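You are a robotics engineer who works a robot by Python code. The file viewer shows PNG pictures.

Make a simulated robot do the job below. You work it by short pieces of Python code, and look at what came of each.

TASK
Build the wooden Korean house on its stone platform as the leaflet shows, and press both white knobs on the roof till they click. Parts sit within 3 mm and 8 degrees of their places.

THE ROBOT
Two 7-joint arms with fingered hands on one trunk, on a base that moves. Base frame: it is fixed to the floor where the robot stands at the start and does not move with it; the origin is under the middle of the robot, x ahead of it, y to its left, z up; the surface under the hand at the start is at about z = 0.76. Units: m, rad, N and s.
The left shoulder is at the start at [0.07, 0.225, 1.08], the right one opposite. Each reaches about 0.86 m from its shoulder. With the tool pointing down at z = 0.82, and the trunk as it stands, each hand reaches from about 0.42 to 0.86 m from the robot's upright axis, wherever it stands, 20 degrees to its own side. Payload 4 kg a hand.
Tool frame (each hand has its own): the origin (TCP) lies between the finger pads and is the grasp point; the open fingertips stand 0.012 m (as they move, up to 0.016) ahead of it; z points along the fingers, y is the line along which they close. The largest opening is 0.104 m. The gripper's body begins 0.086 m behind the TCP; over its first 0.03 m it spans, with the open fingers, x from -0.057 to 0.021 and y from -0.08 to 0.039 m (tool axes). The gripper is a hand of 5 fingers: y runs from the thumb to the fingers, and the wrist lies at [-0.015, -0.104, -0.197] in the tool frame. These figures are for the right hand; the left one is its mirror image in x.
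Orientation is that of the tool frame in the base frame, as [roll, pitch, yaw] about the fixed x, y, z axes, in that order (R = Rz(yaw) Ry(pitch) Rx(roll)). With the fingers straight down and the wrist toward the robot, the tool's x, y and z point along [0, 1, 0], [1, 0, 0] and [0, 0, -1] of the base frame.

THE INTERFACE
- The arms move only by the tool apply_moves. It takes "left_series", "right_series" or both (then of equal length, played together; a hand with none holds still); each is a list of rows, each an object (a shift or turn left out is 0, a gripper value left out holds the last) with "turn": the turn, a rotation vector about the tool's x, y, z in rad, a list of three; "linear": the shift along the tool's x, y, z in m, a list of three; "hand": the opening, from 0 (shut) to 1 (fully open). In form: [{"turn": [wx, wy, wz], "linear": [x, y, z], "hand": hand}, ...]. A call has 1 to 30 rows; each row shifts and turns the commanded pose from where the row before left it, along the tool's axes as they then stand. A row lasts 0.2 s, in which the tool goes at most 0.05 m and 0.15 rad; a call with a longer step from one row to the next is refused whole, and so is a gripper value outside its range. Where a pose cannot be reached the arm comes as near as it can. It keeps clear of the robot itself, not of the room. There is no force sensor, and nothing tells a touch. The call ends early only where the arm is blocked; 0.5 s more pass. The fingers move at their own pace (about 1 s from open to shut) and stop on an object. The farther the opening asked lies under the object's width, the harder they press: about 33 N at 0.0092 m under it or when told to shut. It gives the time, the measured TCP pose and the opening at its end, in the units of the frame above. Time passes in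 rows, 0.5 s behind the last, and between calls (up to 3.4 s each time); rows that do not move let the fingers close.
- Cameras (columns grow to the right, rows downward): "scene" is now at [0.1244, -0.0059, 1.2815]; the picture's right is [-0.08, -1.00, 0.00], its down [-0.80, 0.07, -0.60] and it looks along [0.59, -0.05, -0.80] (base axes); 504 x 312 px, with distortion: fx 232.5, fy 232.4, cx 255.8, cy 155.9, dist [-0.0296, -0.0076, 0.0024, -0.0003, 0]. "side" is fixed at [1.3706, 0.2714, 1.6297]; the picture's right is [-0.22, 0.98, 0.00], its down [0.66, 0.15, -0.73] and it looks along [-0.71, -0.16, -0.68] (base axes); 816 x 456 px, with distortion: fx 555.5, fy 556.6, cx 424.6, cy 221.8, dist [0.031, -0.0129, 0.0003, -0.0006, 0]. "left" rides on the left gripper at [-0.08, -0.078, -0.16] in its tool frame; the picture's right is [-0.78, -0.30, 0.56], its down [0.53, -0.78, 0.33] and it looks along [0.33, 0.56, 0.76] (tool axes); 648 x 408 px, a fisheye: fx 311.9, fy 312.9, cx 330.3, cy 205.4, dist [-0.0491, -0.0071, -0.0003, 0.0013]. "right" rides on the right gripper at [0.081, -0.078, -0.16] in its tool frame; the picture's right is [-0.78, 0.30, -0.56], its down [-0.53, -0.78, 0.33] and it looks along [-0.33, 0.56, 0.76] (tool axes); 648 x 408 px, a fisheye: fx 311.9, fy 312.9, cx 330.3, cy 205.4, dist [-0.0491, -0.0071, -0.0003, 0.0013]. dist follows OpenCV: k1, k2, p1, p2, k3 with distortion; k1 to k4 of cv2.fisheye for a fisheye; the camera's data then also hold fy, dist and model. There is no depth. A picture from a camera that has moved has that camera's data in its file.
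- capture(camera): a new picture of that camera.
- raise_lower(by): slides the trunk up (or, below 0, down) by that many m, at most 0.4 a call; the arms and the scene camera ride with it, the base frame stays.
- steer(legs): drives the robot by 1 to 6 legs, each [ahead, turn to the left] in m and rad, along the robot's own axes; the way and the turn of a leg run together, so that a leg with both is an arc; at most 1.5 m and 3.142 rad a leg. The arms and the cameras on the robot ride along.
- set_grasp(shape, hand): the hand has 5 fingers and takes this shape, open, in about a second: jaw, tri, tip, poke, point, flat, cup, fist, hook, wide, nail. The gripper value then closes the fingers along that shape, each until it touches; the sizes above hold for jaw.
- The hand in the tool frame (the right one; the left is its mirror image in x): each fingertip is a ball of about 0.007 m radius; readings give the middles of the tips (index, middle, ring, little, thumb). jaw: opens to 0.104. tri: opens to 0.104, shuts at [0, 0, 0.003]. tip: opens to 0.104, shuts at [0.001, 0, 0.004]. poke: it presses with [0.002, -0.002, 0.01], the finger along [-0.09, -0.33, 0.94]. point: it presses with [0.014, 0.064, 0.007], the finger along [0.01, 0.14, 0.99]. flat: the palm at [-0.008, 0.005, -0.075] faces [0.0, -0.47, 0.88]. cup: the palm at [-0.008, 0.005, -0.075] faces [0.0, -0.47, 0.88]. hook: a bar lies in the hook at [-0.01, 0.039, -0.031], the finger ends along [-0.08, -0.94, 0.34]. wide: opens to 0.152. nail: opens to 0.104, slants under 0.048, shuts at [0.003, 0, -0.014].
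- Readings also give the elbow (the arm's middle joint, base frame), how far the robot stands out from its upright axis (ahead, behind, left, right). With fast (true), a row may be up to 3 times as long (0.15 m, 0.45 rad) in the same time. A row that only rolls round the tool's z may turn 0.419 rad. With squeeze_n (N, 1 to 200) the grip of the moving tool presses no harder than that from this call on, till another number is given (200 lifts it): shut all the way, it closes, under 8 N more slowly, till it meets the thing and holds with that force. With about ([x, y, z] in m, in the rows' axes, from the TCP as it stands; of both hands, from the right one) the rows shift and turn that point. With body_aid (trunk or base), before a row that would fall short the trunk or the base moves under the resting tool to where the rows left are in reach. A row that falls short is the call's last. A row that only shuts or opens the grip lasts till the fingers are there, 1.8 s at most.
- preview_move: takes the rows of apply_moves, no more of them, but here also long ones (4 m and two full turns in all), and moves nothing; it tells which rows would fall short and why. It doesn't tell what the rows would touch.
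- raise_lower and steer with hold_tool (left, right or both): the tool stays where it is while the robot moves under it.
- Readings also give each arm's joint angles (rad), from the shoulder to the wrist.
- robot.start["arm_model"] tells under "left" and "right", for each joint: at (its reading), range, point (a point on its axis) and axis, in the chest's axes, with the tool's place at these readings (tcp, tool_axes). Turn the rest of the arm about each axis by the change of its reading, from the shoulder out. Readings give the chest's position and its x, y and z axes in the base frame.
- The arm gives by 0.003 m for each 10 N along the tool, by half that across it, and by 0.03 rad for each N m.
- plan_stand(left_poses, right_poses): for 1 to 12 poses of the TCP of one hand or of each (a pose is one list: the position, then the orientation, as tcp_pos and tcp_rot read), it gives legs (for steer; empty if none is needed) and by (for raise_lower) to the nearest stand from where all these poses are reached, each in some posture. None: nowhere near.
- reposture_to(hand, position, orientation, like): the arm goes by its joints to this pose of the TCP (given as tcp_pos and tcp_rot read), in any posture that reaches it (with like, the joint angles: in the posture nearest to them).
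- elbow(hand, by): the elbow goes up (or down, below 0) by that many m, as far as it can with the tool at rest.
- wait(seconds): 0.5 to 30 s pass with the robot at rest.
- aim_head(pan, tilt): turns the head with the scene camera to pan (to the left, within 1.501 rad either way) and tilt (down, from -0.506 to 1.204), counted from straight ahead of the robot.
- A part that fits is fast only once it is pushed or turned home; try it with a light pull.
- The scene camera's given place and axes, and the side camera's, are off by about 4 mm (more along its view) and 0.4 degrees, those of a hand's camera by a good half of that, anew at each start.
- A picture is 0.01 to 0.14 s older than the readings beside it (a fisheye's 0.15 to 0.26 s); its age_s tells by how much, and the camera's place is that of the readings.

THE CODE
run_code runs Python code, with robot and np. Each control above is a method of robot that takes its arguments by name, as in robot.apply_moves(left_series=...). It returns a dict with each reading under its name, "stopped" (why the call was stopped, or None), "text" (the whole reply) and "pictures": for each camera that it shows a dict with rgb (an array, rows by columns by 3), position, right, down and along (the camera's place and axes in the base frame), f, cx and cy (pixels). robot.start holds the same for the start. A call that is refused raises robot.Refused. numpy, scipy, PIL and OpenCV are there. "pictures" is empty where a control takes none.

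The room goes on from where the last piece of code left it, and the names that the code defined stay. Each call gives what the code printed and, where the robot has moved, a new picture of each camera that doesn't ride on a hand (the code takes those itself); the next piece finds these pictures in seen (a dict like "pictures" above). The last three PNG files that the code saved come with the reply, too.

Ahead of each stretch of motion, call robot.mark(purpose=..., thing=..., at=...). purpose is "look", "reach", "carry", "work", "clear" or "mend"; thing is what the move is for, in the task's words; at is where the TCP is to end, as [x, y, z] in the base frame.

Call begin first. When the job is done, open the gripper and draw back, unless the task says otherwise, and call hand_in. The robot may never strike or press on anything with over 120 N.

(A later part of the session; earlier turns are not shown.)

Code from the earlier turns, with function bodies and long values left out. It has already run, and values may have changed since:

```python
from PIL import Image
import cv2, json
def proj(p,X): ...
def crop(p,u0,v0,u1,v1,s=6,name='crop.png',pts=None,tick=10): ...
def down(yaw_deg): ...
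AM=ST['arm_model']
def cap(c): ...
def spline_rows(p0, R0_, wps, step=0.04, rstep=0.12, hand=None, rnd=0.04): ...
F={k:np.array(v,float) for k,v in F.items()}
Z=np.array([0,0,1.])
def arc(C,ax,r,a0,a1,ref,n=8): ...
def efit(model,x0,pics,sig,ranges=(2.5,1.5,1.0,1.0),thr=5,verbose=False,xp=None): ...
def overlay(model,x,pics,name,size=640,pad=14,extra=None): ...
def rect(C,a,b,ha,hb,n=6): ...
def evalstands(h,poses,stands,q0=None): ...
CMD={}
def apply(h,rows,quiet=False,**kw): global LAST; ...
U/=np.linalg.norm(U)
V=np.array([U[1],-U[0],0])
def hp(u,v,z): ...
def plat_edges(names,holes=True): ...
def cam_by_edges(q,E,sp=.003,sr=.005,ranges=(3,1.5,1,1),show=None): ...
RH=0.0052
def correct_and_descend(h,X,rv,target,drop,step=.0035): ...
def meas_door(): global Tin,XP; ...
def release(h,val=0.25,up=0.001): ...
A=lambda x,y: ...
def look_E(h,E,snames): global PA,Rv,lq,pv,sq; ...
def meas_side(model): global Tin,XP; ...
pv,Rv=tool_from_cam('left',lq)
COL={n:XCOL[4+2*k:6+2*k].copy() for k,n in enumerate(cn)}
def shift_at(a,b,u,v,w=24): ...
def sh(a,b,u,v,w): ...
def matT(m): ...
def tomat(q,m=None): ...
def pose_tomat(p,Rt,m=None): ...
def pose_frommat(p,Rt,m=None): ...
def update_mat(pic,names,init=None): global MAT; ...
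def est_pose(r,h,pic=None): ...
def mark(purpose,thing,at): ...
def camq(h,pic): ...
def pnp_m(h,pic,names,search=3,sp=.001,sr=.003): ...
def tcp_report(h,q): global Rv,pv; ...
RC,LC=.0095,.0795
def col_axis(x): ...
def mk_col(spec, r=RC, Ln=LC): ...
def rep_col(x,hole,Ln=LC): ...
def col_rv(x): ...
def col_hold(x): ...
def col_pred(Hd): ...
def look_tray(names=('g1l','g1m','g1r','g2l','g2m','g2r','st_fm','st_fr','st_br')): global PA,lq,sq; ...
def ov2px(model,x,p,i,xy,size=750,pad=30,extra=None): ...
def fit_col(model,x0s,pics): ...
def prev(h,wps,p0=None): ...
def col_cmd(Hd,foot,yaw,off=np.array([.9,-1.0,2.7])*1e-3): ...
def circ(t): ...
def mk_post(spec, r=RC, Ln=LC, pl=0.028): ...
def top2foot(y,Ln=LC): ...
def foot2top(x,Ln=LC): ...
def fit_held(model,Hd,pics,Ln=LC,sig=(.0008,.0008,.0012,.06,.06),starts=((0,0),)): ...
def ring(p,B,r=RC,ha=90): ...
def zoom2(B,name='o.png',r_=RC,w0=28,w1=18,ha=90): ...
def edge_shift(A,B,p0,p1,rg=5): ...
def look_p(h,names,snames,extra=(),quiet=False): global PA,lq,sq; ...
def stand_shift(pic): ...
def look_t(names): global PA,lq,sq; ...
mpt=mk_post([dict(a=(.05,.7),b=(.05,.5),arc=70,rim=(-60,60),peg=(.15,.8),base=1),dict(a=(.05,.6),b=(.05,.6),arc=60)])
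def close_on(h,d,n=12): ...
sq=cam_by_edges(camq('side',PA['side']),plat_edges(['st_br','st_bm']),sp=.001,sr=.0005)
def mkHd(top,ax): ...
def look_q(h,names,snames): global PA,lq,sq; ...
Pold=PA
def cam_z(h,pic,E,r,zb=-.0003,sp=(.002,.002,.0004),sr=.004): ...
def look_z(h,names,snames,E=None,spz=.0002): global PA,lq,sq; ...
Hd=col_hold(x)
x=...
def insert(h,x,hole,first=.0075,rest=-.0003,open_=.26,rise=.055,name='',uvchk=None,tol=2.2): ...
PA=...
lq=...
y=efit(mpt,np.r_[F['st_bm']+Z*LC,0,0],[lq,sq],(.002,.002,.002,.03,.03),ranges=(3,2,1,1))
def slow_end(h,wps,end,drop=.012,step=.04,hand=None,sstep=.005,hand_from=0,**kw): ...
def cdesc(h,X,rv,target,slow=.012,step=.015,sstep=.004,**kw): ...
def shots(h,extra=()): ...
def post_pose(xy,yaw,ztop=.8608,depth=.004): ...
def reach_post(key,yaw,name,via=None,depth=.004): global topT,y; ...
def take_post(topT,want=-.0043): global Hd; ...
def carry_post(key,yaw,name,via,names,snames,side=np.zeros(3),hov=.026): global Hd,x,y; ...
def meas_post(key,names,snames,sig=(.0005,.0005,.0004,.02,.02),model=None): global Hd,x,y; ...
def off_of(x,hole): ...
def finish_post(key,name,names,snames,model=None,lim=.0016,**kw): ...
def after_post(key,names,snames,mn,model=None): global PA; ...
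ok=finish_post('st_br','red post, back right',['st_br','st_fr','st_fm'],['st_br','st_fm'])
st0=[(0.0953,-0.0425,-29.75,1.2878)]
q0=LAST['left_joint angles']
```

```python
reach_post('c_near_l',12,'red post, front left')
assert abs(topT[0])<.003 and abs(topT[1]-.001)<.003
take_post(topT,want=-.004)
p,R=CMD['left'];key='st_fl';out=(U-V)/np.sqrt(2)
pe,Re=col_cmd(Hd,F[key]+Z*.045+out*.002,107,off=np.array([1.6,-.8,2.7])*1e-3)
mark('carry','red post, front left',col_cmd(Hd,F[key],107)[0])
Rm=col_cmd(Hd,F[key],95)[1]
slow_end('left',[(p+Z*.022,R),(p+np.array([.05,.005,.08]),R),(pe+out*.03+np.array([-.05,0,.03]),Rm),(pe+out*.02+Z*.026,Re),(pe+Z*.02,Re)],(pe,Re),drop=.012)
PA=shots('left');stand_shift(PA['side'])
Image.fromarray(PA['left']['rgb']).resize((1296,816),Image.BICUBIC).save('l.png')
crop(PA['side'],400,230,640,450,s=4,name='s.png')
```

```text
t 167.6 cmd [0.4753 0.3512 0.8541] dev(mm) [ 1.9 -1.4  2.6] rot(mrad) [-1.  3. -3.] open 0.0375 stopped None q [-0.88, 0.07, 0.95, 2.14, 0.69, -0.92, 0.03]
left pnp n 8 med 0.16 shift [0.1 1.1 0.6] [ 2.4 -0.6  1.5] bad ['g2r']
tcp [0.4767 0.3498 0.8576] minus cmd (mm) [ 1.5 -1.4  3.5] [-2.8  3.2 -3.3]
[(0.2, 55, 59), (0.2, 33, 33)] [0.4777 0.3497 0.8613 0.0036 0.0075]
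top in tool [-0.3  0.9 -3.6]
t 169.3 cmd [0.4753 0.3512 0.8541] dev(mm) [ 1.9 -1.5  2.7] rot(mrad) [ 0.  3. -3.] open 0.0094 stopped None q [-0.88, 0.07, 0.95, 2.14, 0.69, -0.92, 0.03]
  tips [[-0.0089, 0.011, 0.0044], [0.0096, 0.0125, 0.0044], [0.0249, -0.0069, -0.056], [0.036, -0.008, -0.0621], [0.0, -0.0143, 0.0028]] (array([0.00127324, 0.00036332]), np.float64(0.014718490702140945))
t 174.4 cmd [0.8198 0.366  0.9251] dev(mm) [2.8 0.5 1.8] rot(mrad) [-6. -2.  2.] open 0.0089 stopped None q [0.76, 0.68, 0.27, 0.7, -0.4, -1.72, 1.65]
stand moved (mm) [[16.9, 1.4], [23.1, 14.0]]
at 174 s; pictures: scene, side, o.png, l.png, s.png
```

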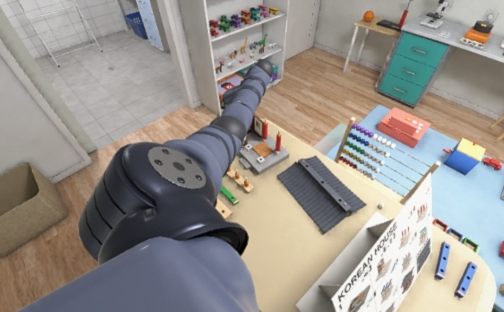

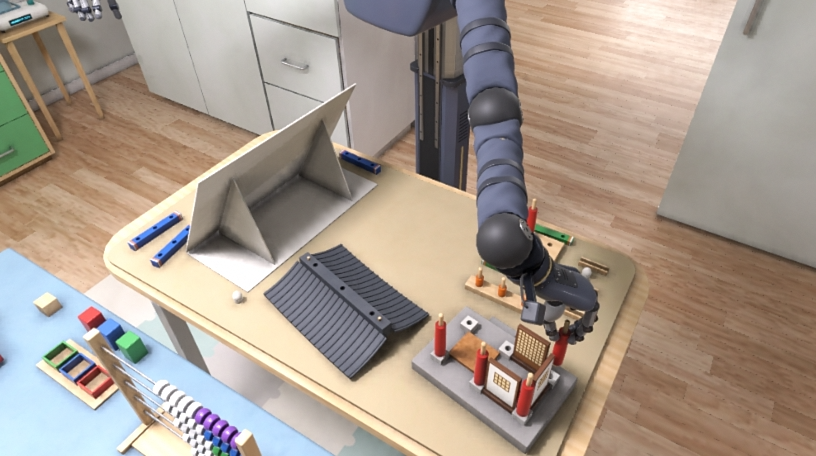

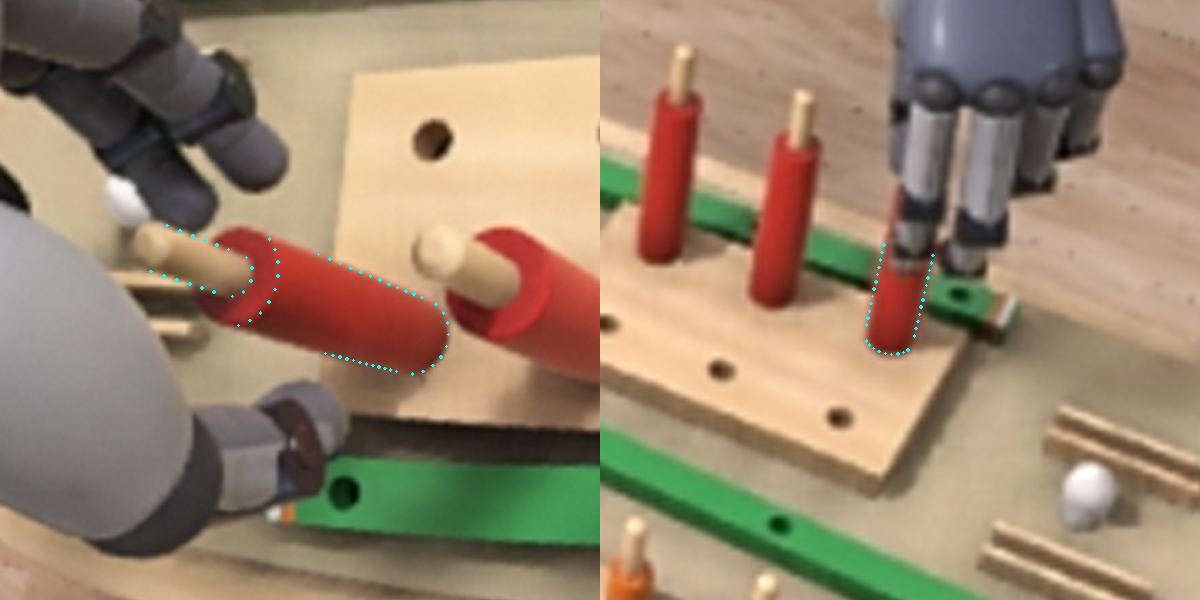

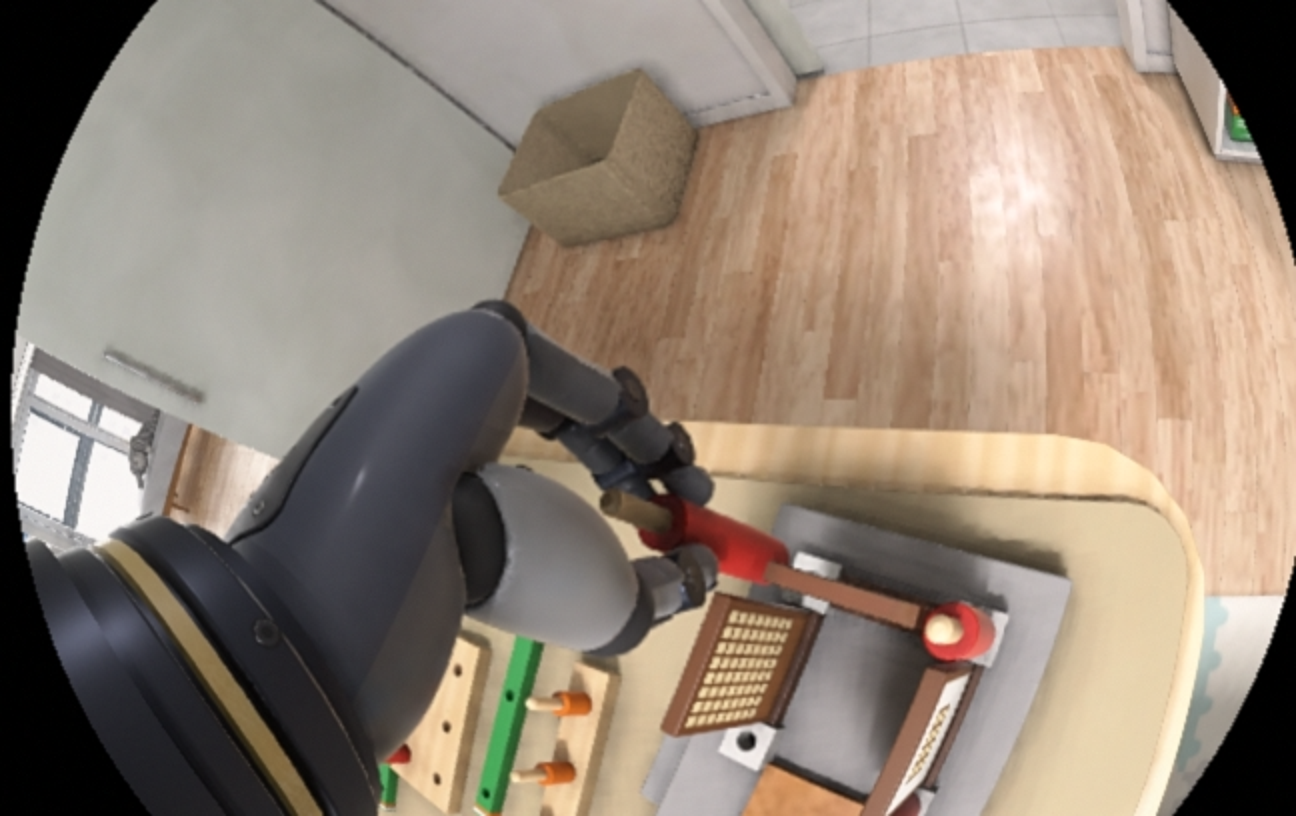

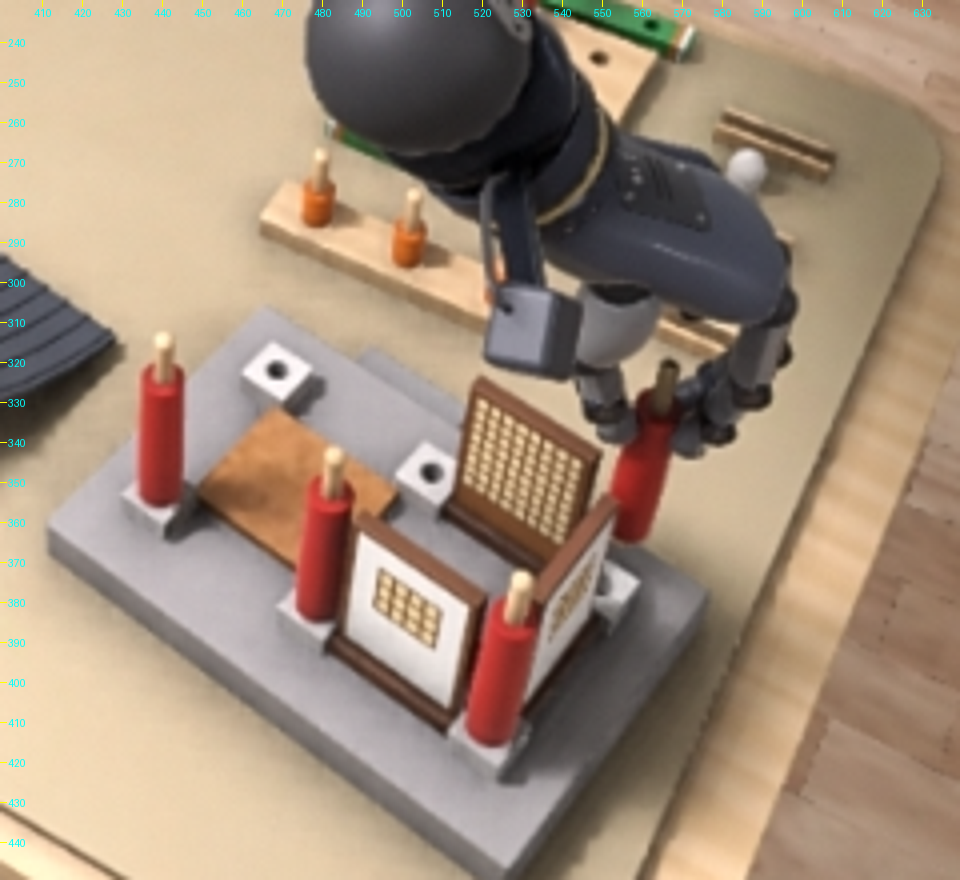

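```python
OCC=[]  # (centre, axes rows, half sizes)
AXP=np.array([U,V,Z])
def add_box(c,hs,ax=AXP): OCC.append((np.array(c,float),np.array(ax,float),np.array(hs,float)))
add_box(hp(.0425,.0425,.838),[.030,.005,.0465]);add_box(hp(.0425,-.0425,.838),[.030,.005,.0465]);add_box(hp(.085,0,.838),[.005,.030,.0465])
def add_post(key): add_box(F[key]+Z*.0405,[.009,.009,.040]);add_box(F[key]+Z*.094,[.004,.004,.014])
for k in('st_bl','st_bm','st_br'): add_post(k)
def visible(p,X,extra=()):
    ok=np.ones(len(X),bool);c=p['position']
    for C,A,hs in list(OCC)+list(extra):
        o=(X-C)@A.T;d=(c-X)@A.T;d=np.where(np.abs(d)<1e-9,1e-9,d)
        t0=(-hs-o)/d;t1=(hs-o)/d;tn=np.minimum(t0,t1).max(1);tf=np.maximum(t0,t1).min(1)
        ok&=~((tn<tf)&(tf>.004)&(tn<1))
    return ok
HANDPOLY=np.array([(0,265),(110,255),(170,190),(235,146),(265,152),(322,182),(350,215),(360,245),(345,262),(362,280),(358,298),(322,325),(300,332),(235,310),(215,350),(180,408),(0,408)],np.float32)
def not_hand(p,X,poly=HANDPOLY):
    uv=proj(p,X);return np.array([cv2.pointPolygonTest(poly,(float(u),float(v)),True)<-2 for u,v in uv])
def vis_edges(p,E,hand=False,extra=()):
    ok=visible(p,E[:,:3],extra)
    if hand: ok&=not_hand(p,E[:,:3])
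    return E[ok]
def holes_E(names,r=RH): return np.concatenate([arc(F[n],Z,r,0,330,U,12) for n in names])
STN=['st_fl','st_fm','st_fr','st_bl','st_bm','st_br']
def stonesE(free):
    return np.concatenate([rect(F[n],U,V,.012,.012,5) for n in STN]+([holes_E(free)] if free else []))
def held_box(x): return [(x[:3]+Z*.04,AXP,np.array([.010,.010,.052]))]
def look_v(h,E,Es=None,extra=(),sextra=()):
    global PA,lq,sq
    PA=shots(h);q=camq(h,PA[h]);s=camq('side',PA['side'])
    lq=cam_by_edges(q,vis_edges(q,E,True,extra),show='cam.png' if look_v.show else None);print(h,cam_by_edges.info)
    p,R=CMD[h];hb=[(p+R@np.array([.015 if h=='left' else -.015,-.01,-.07]),R.T,np.array([.045,.06,.08]))]
    sq=cam_by_edges(s,vis_edges(s,E if Es is None else Es,False,list(extra)+hb),sp=.001,sr=.0005);print('side',cam_by_edges.info)
    tcp_report(h,lq)
look_v.show=True
def mk_postv(hand_poly=True,r=RC,Ln=LC,pl=.028,peg=True):
    base=mk_post([dict(a=(.05,.85),b=(.05,.85),arc=80,rim=(-60,60),peg=(.15,.8),base=1),dict(a=(.05,.6),b=(.05,.6),arc=60)],r,Ln,pl)
    def make(y0,pics):
        masks=[]
        for i,p in enumerate(pics):
            E=base(y0,p,i);ok=visible(p,E[:,:3])
            if i==0: ok[:33]&=not_hand(p,E[:33,:3])
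            masks.append(ok)
        return lambda x,p,i: base(x,p,i)[masks[i]]
    return make
def meas_post(key,E,sig=(.0005,.0005,.0004,.02,.02)):
    global x,y,Hd
    p,R=CMD['left'];xg=np.r_[p+R@Hd[0],0,0]
    look_v('left',E,extra=held_box(xg))
    model=mk_postv()(foot2top(col_pred(Hd)),[lq,sq])
    y1=fit_held(model,Hd,[lq],sig=sig,starts=((0,0),(.03,0),(-.03,0)));x1=top2foot(y1);rep_col(x1,F[key])
    y=fit_held(model,col_hold(x1),[lq,sq],sig=(.0005,.0005,.0004,.02,.02));x=top2foot(y);rep_col(x,F[key]);x=(x+x1)/2;Hd=col_hold(x)
    overlay(model,y,[lq,sq],'o.png',size=700,pad=30,extra=np.r_[arc(F[key],Z,RH,0,330,U,12)[:,:3],rect(F[key],U,V,.012,.012,4)[:,:3]])
Efl=np.concatenate([stonesE(['st_fl','st_fm','st_fr']),holes_E(['g1m','g1r'])])
meas_post('st_fl',Efl,sig=(.001,.001,.0006,.05,.05))
```

```text
left cam shift [1.7 0.1 0.3] turn [ 0.9  2.2 -0. ] [(0.19, 74, 124)]
side cam shift [-0.3 -0.2 -0.2] turn [-0.1 -0.   0.1] [(0.1, 108, 121)]
tcp [0.8217 0.3668 0.928 ] minus cmd (mm) [2.  0.7 2.9] [-6.6 -0.7  2.3]
[(0.25, 46, 47)] sd [0.3 0.2 0.5 3.4 2.5]
foot [0.8195 0.3669 0.8528] peg tip off U,V (mm) 2.69 -2.81 tip above hole 35.9 tilt U,V deg [0.53 0.34] top in tool [ 1.2  1.1 -4.3]
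[(0.24, 46, 47), (0.2, 25, 25)] sd [0.2 0.1 0.3 2.7 2. ]
foot [0.8196 0.367  0.8529] peg tip off U,V (mm) 2.76 -2.79 tip above hole 35.9 tilt U,V deg [0.49 0.34] top in tool [ 1.2  1.1 -4.4]
at 174 s; pictures: cam.png, o.png
```

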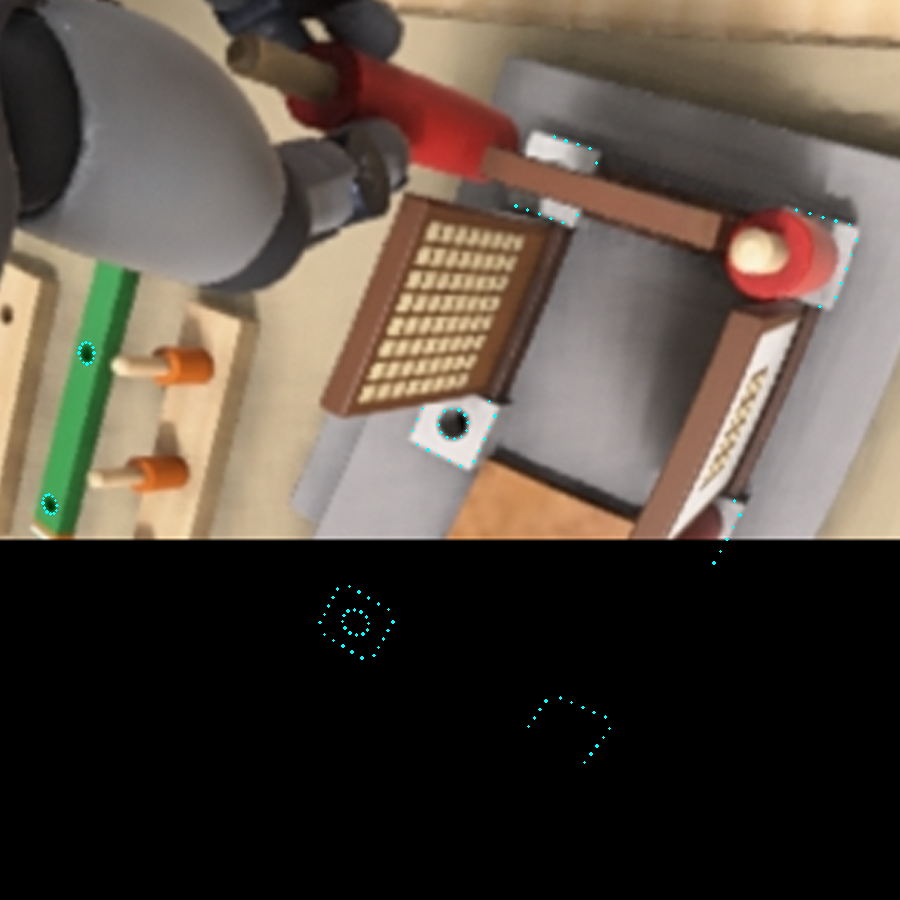

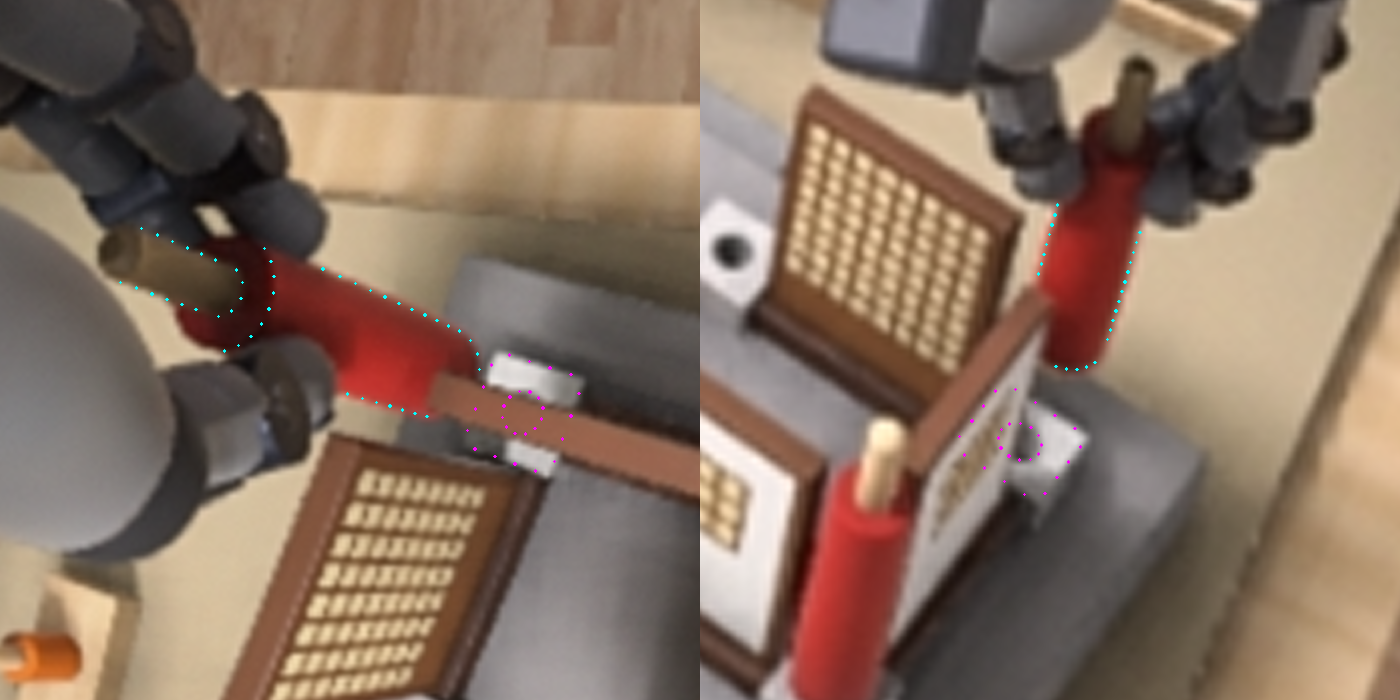

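```python
look_v.show=False
def finish_post(key,name,E,lim=.0017,rest=.0012,**kw):
    cdesc('left',x[:3],col_rv(x),F[key]+Z*.016)
    meas_post(key,E)
    zr=est_pose(LAST,'left')[0][2]-pv[2];print('reading minus visual z',round(zr*1000,1))
    if off_of(x,F[key])>lim: print('too far off');return False
    xx=x.copy();xx[2]+=.5*zr
    return insert('left',xx,F[key],name=name,rest=rest,**kw)
POSTS={}
def after_post(key,E,mn):
    global PA
    PA=shots('left');update_mat(PA['side'],mn);stand_shift(PA['side'])
    q=dict(camq('left',PA['left']));q['position']=q['position']-Z*.005;s=camq('side',PA['side'])
    y0=np.r_[F[key]+Z*LC,0,0];ex=held_box(np.r_[F[key],0,0])
    l_=cam_by_edges(q,vis_edges(q,E,True,ex),sp=.005);print(cam_by_edges.info);s_=cam_by_edges(s,vis_edges(s,E,False,ex),sp=.001,sr=.0005)
    model=mk_postv()(y0,[l_,s_])
    y=efit(model,y0,[l_,s_],(.002,.002,.002,.03,.03),ranges=(3,2,1,1));print(efit.rms);rep_col(top2foot(y),F[key]);POSTS[key]=y
    overlay(model,y,[l_,s_],'o2.png',size=600,pad=40);add_post(key)
ok=finish_post('st_fl','red post, front left',Efl)
if ok: after_post('st_fl',Efl,['st_fm','st_fr','g1m','g1r','g2l','g2r','rf_l','rf_m','rf_r'])
```

```text
t 176.3 cmd [0.8202 0.3619 0.8952] dev(mm) [ 1.8 -0.7  2.3] rot(mrad) [-5. -2. -1.] open 0.0089 stopped None q [0.75, 0.66, 0.26, 0.63, -0.4, -1.65, 1.7]
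left cam shift [ 0.1  1.7 -0.9] turn [-0.4  2.4  0.8] [(0.12, 70, 123)]
side cam shift [-0.4 -0.2 -0.2] turn [-0.  -0.   0.2] [(0.09, 95, 111)]
tcp [0.8212 0.3624 0.8973] minus cmd (mm) [1.  0.5 2.1] [-7.1  1.5  1.6]
[(0.19, 44, 45)] sd [0.2 0.1 0.3 3.9 2.2]
foot [0.8193 0.3628 0.8223] peg tip off U,V (mm) -1.02 -1.04 tip above hole 5.4 tilt U,V deg [0.21 0.25] top in tool [ 1.2  1.  -4.5]
[(0.2, 44, 45), (0.25, 18, 18)] sd [0.2 0.1 0.3 4.1 2.5]
foot [0.8199 0.3625 0.8222] peg tip off U,V (mm) -1.02 -0.3 tip above hole 5.3 tilt U,V deg [ 0.21 -0.22] top in tool [ 1.2  1.  -4.4]
reading minus visual z 0.2
t 177.4 cmd [0.8212 0.3625 0.8873] dev(mm) [ 2.2 -0.3  2.9] rot(mrad) [-4.  0. -1.] open 0.0089 stopped None q [0.77, 0.66, 0.26, 0.58, -0.41, -1.62, 1.72]
extra dz 0.6 part shift px ([-0.019999999552965164, -0.05000000074505806], 0.997)
t 178.8 cmd [0.8212 0.3625 0.881 ] dev(mm) [ 2.3 -0.8  1.9] rot(mrad) [-6. -0. -1.] open 0.0089 stopped None q [0.78, 0.66, 0.26, 0.54, -0.41, -1.59, 1.73]
t 181.5 cmd [0.8212 0.3625 0.936 ] dev(mm) [ 2.5 -0.9  2.9] rot(mrad) [-6. -0. -1.] open 0.0252 stopped None q [0.76, 0.68, 0.27, 0.74, -0.41, -1.76, 1.64]
mat [5.1 0.5 3.8] n 6 off {}
stand moved (mm) [[22.4, 0.1], [17.9, 1.6], [25.6, 15.3]]
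cam shift [-1.2  2.7  3.5] turn [-2.9  0.3  3. ] [(0.2, 72, 126)]
[(0.34, 55, 55), (0.21, 16, 16)]
foot [0.8198 0.3624 0.8056] peg tip off U,V (mm) -1.17 -0.35 tip above hole -11.3 tilt U,V deg [ 0.39 -0.45] top in tool [ 1.5  1.  12.2]
at 182 s; pictures: scene, side, o.png, o2.png
```

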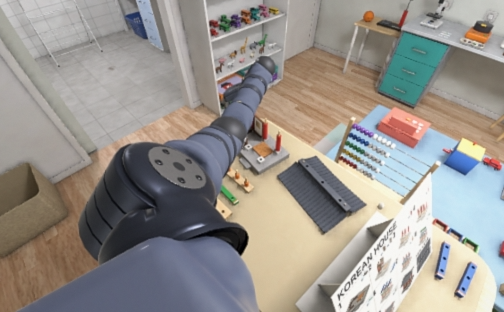

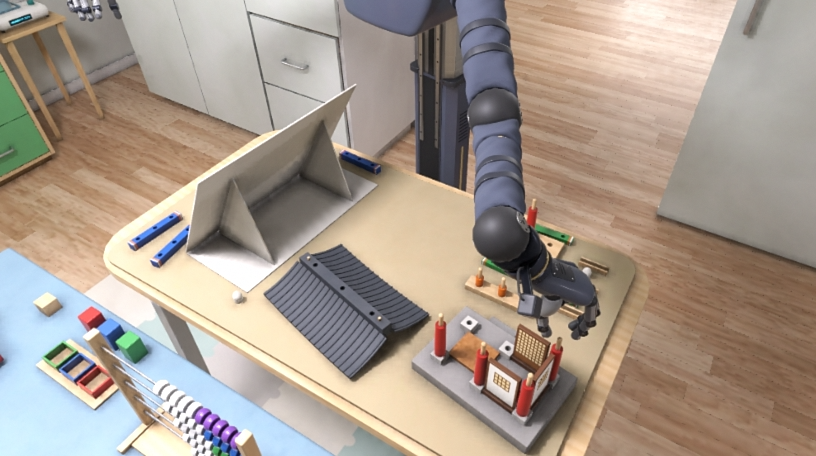

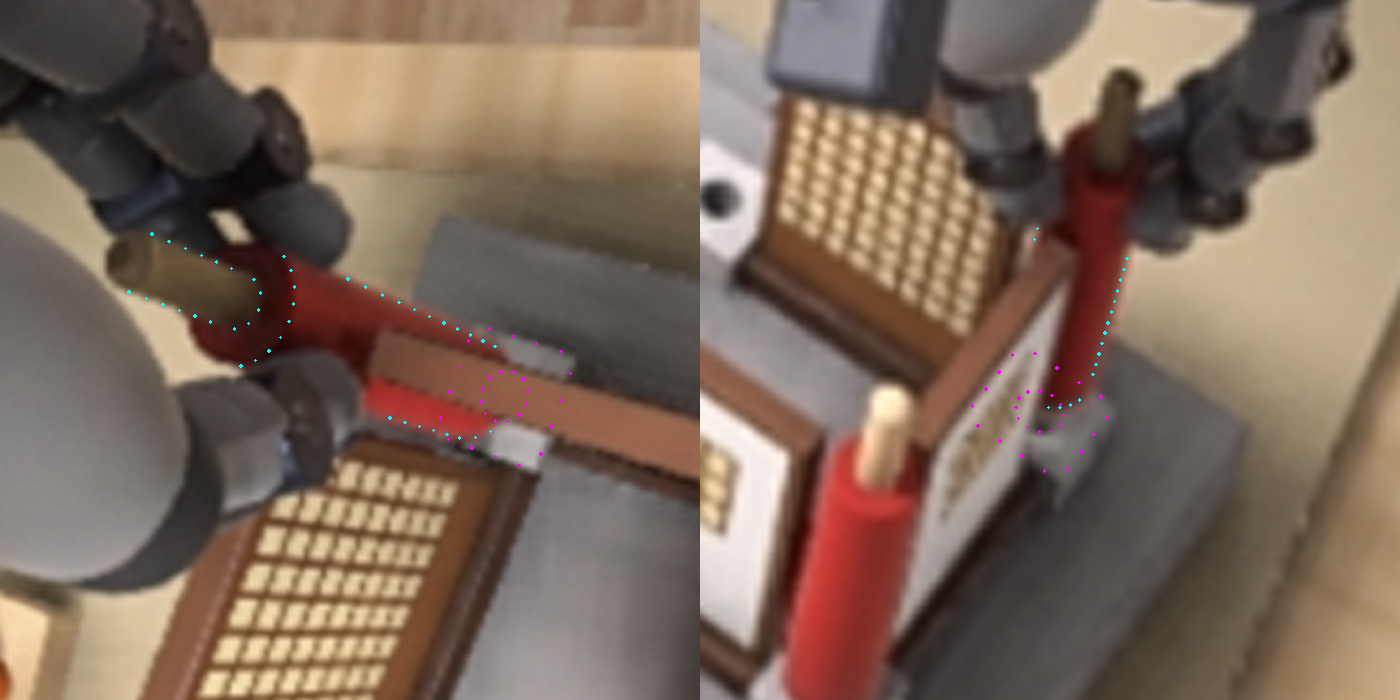

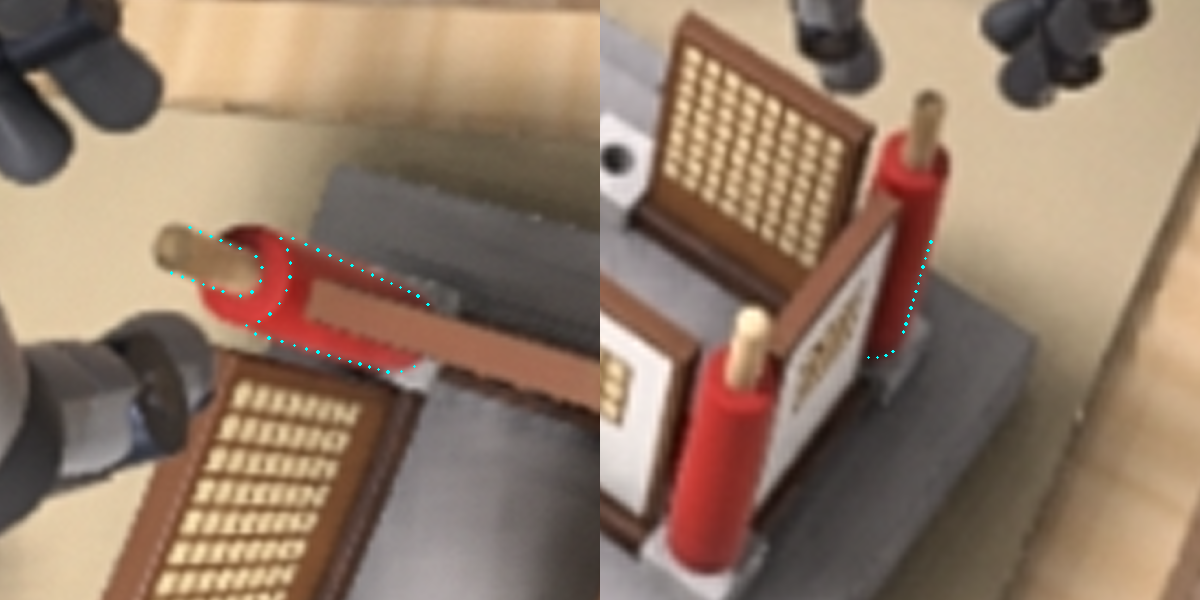

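```python
reach_post('c_near_m',-12,'red post, front middle')
assert abs(topT[0])<.003 and abs(topT[1]-.001)<.003
def carry_post(key,yaw,name,via,E,side=np.zeros(3),hov=.026,dy=0):
    p,R=CMD['left'];pe,Re=col_cmd(Hd,F[key]+Z*hov+side,yaw,off=np.array([1.8,-.6,2.7])*1e-3)
    mark('carry',name,col_cmd(Hd,F[key],yaw)[0])
    slow_end('left',[(p+Z*.022,R),(p+np.array([.05,dy,.08]),R)]+[(pe+v,Re) for v in via],(pe,Re),drop=.012)
    meas_post(key,E,sig=(.0008,.0008,.0006,.05,.05))
take_post(topT,want=-.004)
Efm=np.concatenate([stonesE(['st_fm','st_fr'])])
carry_post('st_fm',-30,'red post, front middle',[-V*.05-U*.015+Z*.03,-U*.004+Z*.025],Efm,side=-U*.001)
stand_shift(PA['side'])
```

```text
t 186.6 cmd [0.4595 0.3043 0.8541] dev(mm) [ 2.  -2.1  3.5] rot(mrad) [-4.  0.  2.] open 0.0341 stopped None q [-0.91, 0.04, 0.94, 2.16, 1.0, -0.96, -0.48]
left pnp n 6 med 0.21 shift [-0.6 -0.1  2.1] [ 2.1 -2.1  0.3] bad ['g2r']
tcp [0.4602 0.3016 0.8592] minus cmd (mm) [ 0.7 -2.7  5.1] [-3.3 -0.5 -0.3]
[(0.2, 58, 59), (0.11, 32, 33)] [0.4617 0.3019 0.8608 0.0078 0.0032]
top in tool [ 0.6  1.4 -1.7]
t 188.1 cmd [0.4598 0.3055 0.8518] dev(mm) [ 1.  -1.4  2.6] rot(mrad) [-4.  1.  2.] open 0.0114 stopped None q [-0.9, 0.04, 0.94, 2.15, 1.0, -0.96, -0.49]
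  tips [[-0.0088, 0.0118, 0.0038], [0.0092, 0.0101, 0.0041], [0.0252, -0.0072, -0.0558], [0.0362, -0.0078, -0.0617], [-0.0003, -0.0158, 0.0027]] (array([-0.0009174 , -0.00088126]), np.float64(0.014931506113490985))
t 191.6 cmd [0.7799 0.2882 0.9058] dev(mm) [ 2.4 -0.2  3.2] rot(mrad) [-2.  3. -0.] open 0.0098 stopped None q [-0.17, 0.92, 0.47, 1.34, 1.22, -1.04, -0.55]
left cam shift [ 0.2 -0.7  1.8] turn [-0.9 -1.6  2.1] [(0.11, 71, 78)]
side cam shift [-0.3 -0.3 -0.1] turn [-0.1 -0.1  0.1] [(0.09, 83, 87)]
tcp [0.7821 0.2872 0.9102] minus cmd (mm) [ 2.2 -1.   4.4] [-1.9  0.1 -0.2]
[(0.21, 40, 52)] sd [0.4 0.1 0.5 4.  1.6]
foot [0.7836 0.2861 0.8349] peg tip off U,V (mm) -0.3 3.73 tip above hole 18.0 tilt U,V deg [-1.29 -1.74] top in tool [-2.1 -0.3 -4.2]
[(0.21, 41, 52), (0.2, 29, 33)] sd [0.3 0.1 0.3 3.5 1.4]
foot [0.7833 0.286  0.8354] peg tip off U,V (mm) -0.52 3.51 tip above hole 18.4 tilt U,V deg [-1.27 -1.73] top in tool [-2.3 -0.5 -4.6]
stand moved (mm) [[18.2, 1.8], [26.6, 16.3]]
at 192 s; pictures: scene, side, o.png
```

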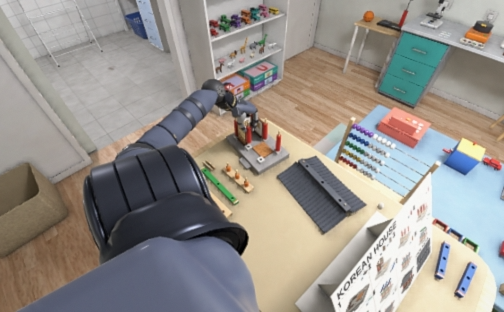

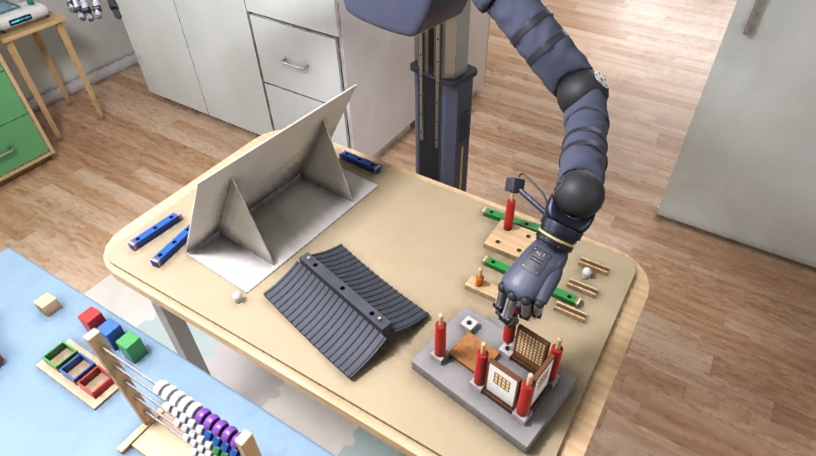

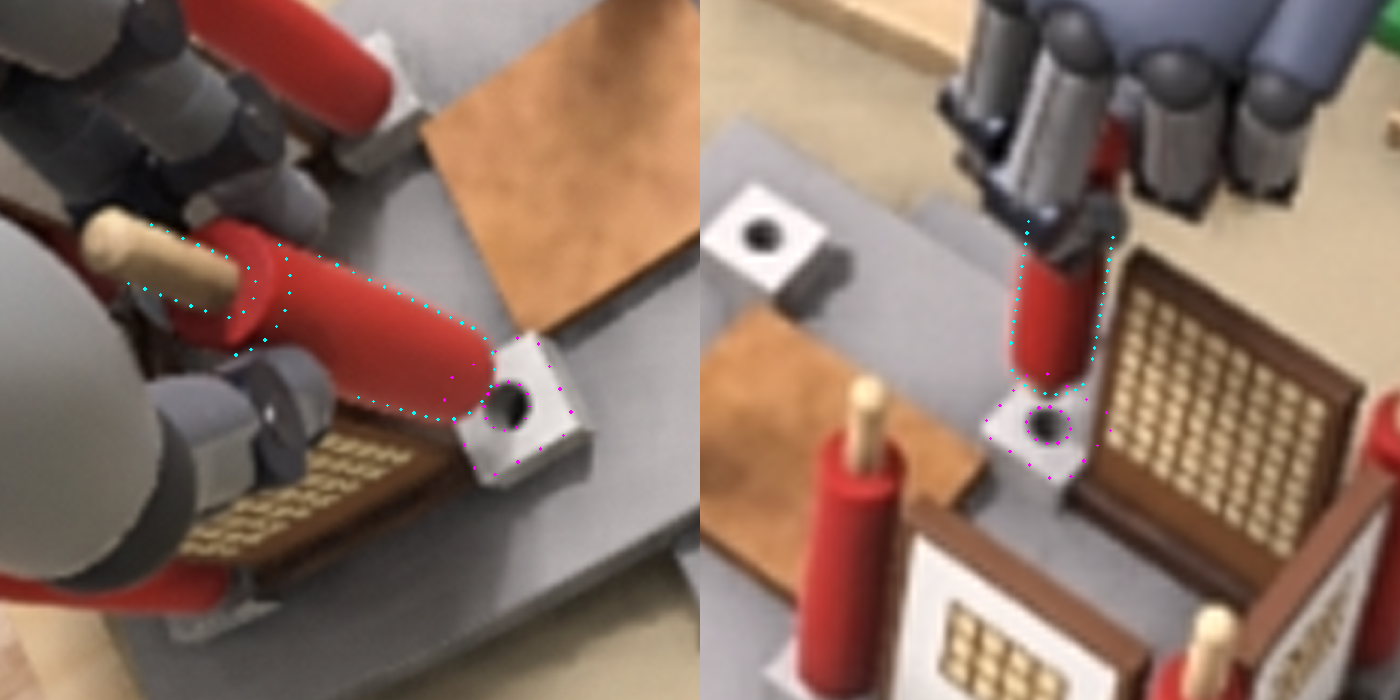

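```python
def fit_held(model,Hd,pics,Ln=LC,sig=(.0008,.0008,.0012,.06,.06),starts=((0,0),),zs=(0,)):
    y0=foot2top(col_pred(Hd),Ln);best=None
    for s in starts:
      for z_ in zs:
        y=efit(model,y0+np.r_[0,0,z_,s],pics,sig,ranges=(3,2,1,1),xp=y0);sc_=sum((m[0] if m[0] is not None else 1)+2*(1-m[1]/m[2]) for m in efit.rms)
        if best is None or sc_<best[0]: best=(sc_,y,efit.rms,efit.sd)
    print(best[2],'sd',(best[3]*1000).round(1));return best[1]
def meas_post(key,E,sig=(.0005,.0005,.0005,.02,.02),zs=(0,)):
    global x,y,Hd
    p,R=CMD['left'];xg=np.r_[p+R@Hd[0],0,0]
    look_v('left',E,extra=held_box(xg))
    model=mk_postv()(foot2top(col_pred(Hd)),[lq,sq])
    y1=fit_held(model,Hd,[lq],sig=sig,starts=((0,0),(.03,0),(-.03,0)),zs=zs);x1=top2foot(y1);rep_col(x1,F[key])
    y=fit_held(model,col_hold(x1),[lq,sq],sig=(.0005,.0005,.0006,.02,.02));x=top2foot(y);rep_col(x,F[key]);x=(x+x1)/2;Hd=col_hold(x)
    overlay(model,y,[lq,sq],'o.png',size=700,pad=30,extra=np.r_[arc(F[key],Z,RH,0,330,U,12)[:,:3],rect(F[key],U,V,.012,.012,4)[:,:3]])
c,_=circ(LAST['left_fingertips']);print(c)
Hd=mkHd([-.0006,-.0005,-.006],[0,.02,-1])
meas_post('st_fm',Efm,sig=(.0007,.0007,.002,.05,.05),zs=(0,.002,-.002))
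```

```text
[-0.00249822  0.00027443]
left cam shift [ 0.1 -0.9  1.6] turn [-0.2 -2.1  2.2] [(0.19, 71, 79)]
side cam shift [-0.3 -0.3 -0.1] turn [-0.1 -0.   0.1] [(0.1, 84, 88)]
tcp [0.782  0.2871 0.9101] minus cmd (mm) [ 2.2 -1.   4.4] [-1.2 -0.3 -0.1]
[(0.15, 45, 51)] sd [0.5 0.1 0.8 3.2 1.4]
foot [0.7817 0.2859 0.8384] peg tip off U,V (mm) -1.51 1.93 tip above hole 21.5 tilt U,V deg [-0.41 -0.4 ] top in tool [-1.8  0.  -7.8]
[(0.21, 44, 51), (0.12, 26, 33)] sd [0.2 0.1 0.3 2.7 1.2]
foot [0.7823 0.2858 0.8377] peg tip off U,V (mm) -1.3 2.45 tip above hole 20.7 tilt U,V deg [-0.35 -0.49] top in tool [-1.5  0.4 -7. ]
at 192 s; pictures: o.png
```

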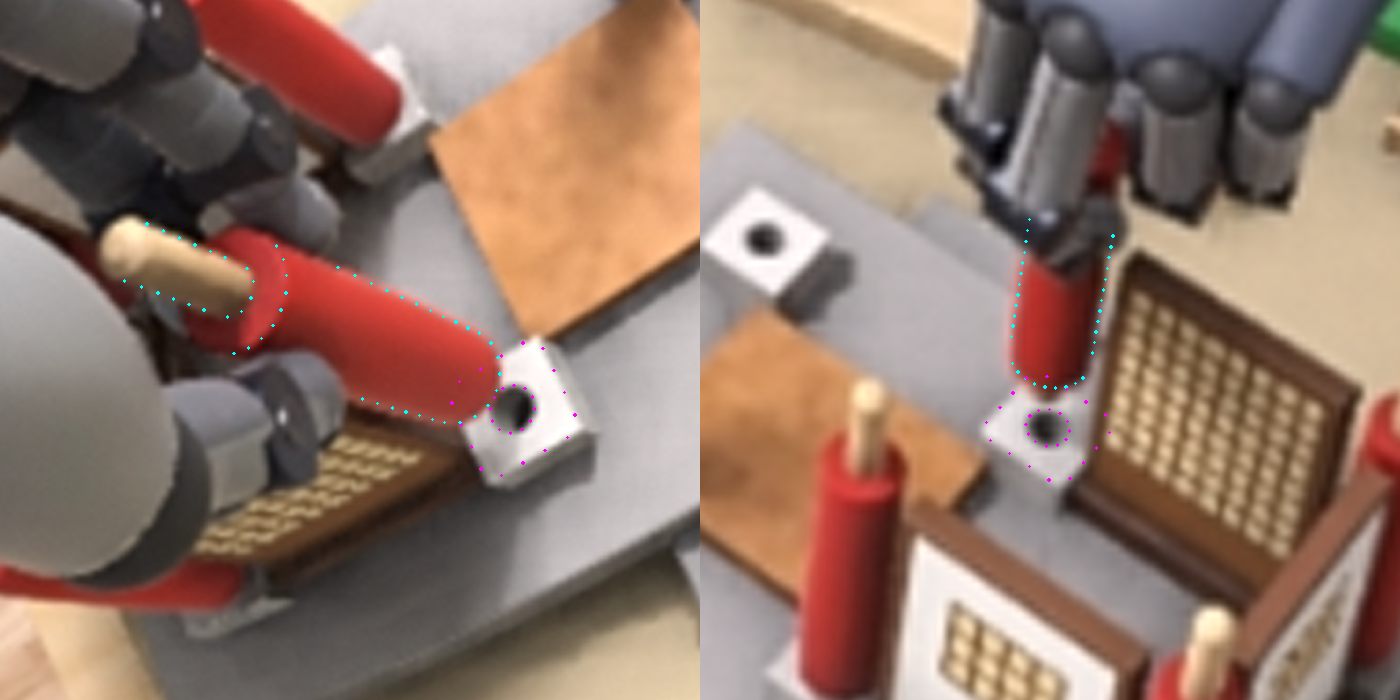

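```python
def insert(h,x,hole,first=.0072,rest=.0012,open_=.26,rise=.055,name='',uvchk=None,tol=2.2,Ln=LC):
    p,R=CMD[h];ax=col_axis(x);d=hole-(x[:3]-ax*.010);d[2]=0;height=x[2]-hole[2]
    dz0=(est_pose(LAST,h)[0]-p)[2];ref=PA[h]
    p1=p+d-Z*.0015;p2=p+d-Z*(height-first)
    r=apply(h,spline_rows(p,R,[(p1,R)],step=.003,rnd=0)+spline_rows(p1,R,[(p2,R)],step=.004,rnd=0))
    dz=(est_pose(r,h)[0]-p2)[2]-dz0;pic=cap(h)
    if uvchk is None: uvchk=proj(lq,(x[:3]+ax*(Ln+.008))[None])[0]
    s=shift_at(ref['rgb'],pic['rgb'],int(uvchk[0]),int(uvchk[1]),12);print('extra dz',round(dz*1000,1),'part shift px',s)
    if dz>.0016 or s is None or np.hypot(*s[0])>tol: print('NOT IN');return False
    p3=p+d-Z*(height-rest)
    rows=spline_rows(p2,R,[(p3,R)],step=.0035,rnd=0)
    apply(h,rows+[{'hand':open_}],quiet=False)
    mark('clear',name,p3+Z*rise)
    apply(h,spline_rows(p3,R,[(p3+Z*.008,R)],step=.008,rnd=0)+spline_rows(p3+Z*.008,R,[(p3+Z*rise,R)],step=.025,rnd=0))
    return True
ok=finish_post('st_fm','red post, front middle',Efm,rise=.058)
if ok: after_post('st_fm',Efm,['st_fr','g1l','g1m','g1r','g2l','g2r','rf_l','rf_m','rf_r'])
```

```text
t 192.7 cmd [0.7794 0.2906 0.8907] dev(mm) [ 2.6 -0.5  3.2] rot(mrad) [-2. -1. -0.] open 0.0098 stopped None q [-0.15, 0.9, 0.45, 1.3, 1.23, -1.03, -0.58]
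left cam shift [-0.  -0.9 -0. ] turn [-0.6 -2.2  3.3] [(0.11, 67, 71)]
side cam shift [-0.3 -0.3 -0.1] turn [-0.1 -0.   0.1] [(0.1, 80, 82)]
tcp [0.7813 0.2899 0.8929] minus cmd (mm) [ 1.9 -0.7  2.3] [-4.  -4.   2.3]
[(0.19, 45, 51)] sd [0.3 0.1 0.4 2.6 1.4]
foot [0.7804 0.2884 0.8211] peg tip off U,V (mm) 0.05 -0.46 tip above hole 4.2 tilt U,V deg [ 0.05 -0.08] top in tool [-1.7  0.1 -7.7]
[(0.28, 44, 51), (0.07, 18, 21)] sd [0.2 0.1 0.3 3.7 1.4]
foot [0.7796 0.2883 0.8211] peg tip off U,V (mm) -0.49 -1.2 tip above hole 4.2 tilt U,V deg [0.37 0.36] top in tool [-1.7  0.  -7.7]
reading minus visual z 0.9
t 196.7 cmd [0.7802 0.2904 0.8832] dev(mm) [ 1.5 -0.   2.3] rot(mrad) [-3. -3. -0.] open 0.0094 stopped None q [-0.14, 0.9, 0.44, 1.28, 1.23, -1.02, -0.6]
extra dz -0.8 part shift px ([-0.23000000417232513, 0.17000000178813934], 0.985)
t 198.6 cmd [0.7802 0.2904 0.8772] dev(mm) [1.4 0.4 2.7] rot(mrad) [-3. -3. -0.] open 0.0271 stopped None q [-0.13, 0.89, 0.43, 1.26, 1.23, -1.01, -0.61]
t 200.0 cmd [0.7802 0.2904 0.9352] dev(mm) [0.7 0.4 3.3] rot(mrad) [-3. -3. -0.] open 0.0271 stopped None q [-0.19, 0.96, 0.52, 1.38, 1.24, -1.1, -0.51]
mat [5.1 0.7 3.7] n 7 off {'g2r': [-0.3, 0.4]}
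stand moved (mm) [[25.9, -0.7], [20.2, 2.4], [30.5, 19.3]]
cam shift [ 0.4 -1.  -0.3] turn [-1.  -3.1 -0.9] [(0.11, 70, 78)]
[(0.23, 58, 59), (0.11, 21, 21)]
foot [0.7808 0.2888 0.8077] peg tip off U,V (mm) 0.57 -0.35 tip above hole -9.2 tilt U,V deg [0.18 0.3 ] top in tool [-0.8  0.4  5.7]
at 200 s; pictures: scene, side, o.png, o2.png
```

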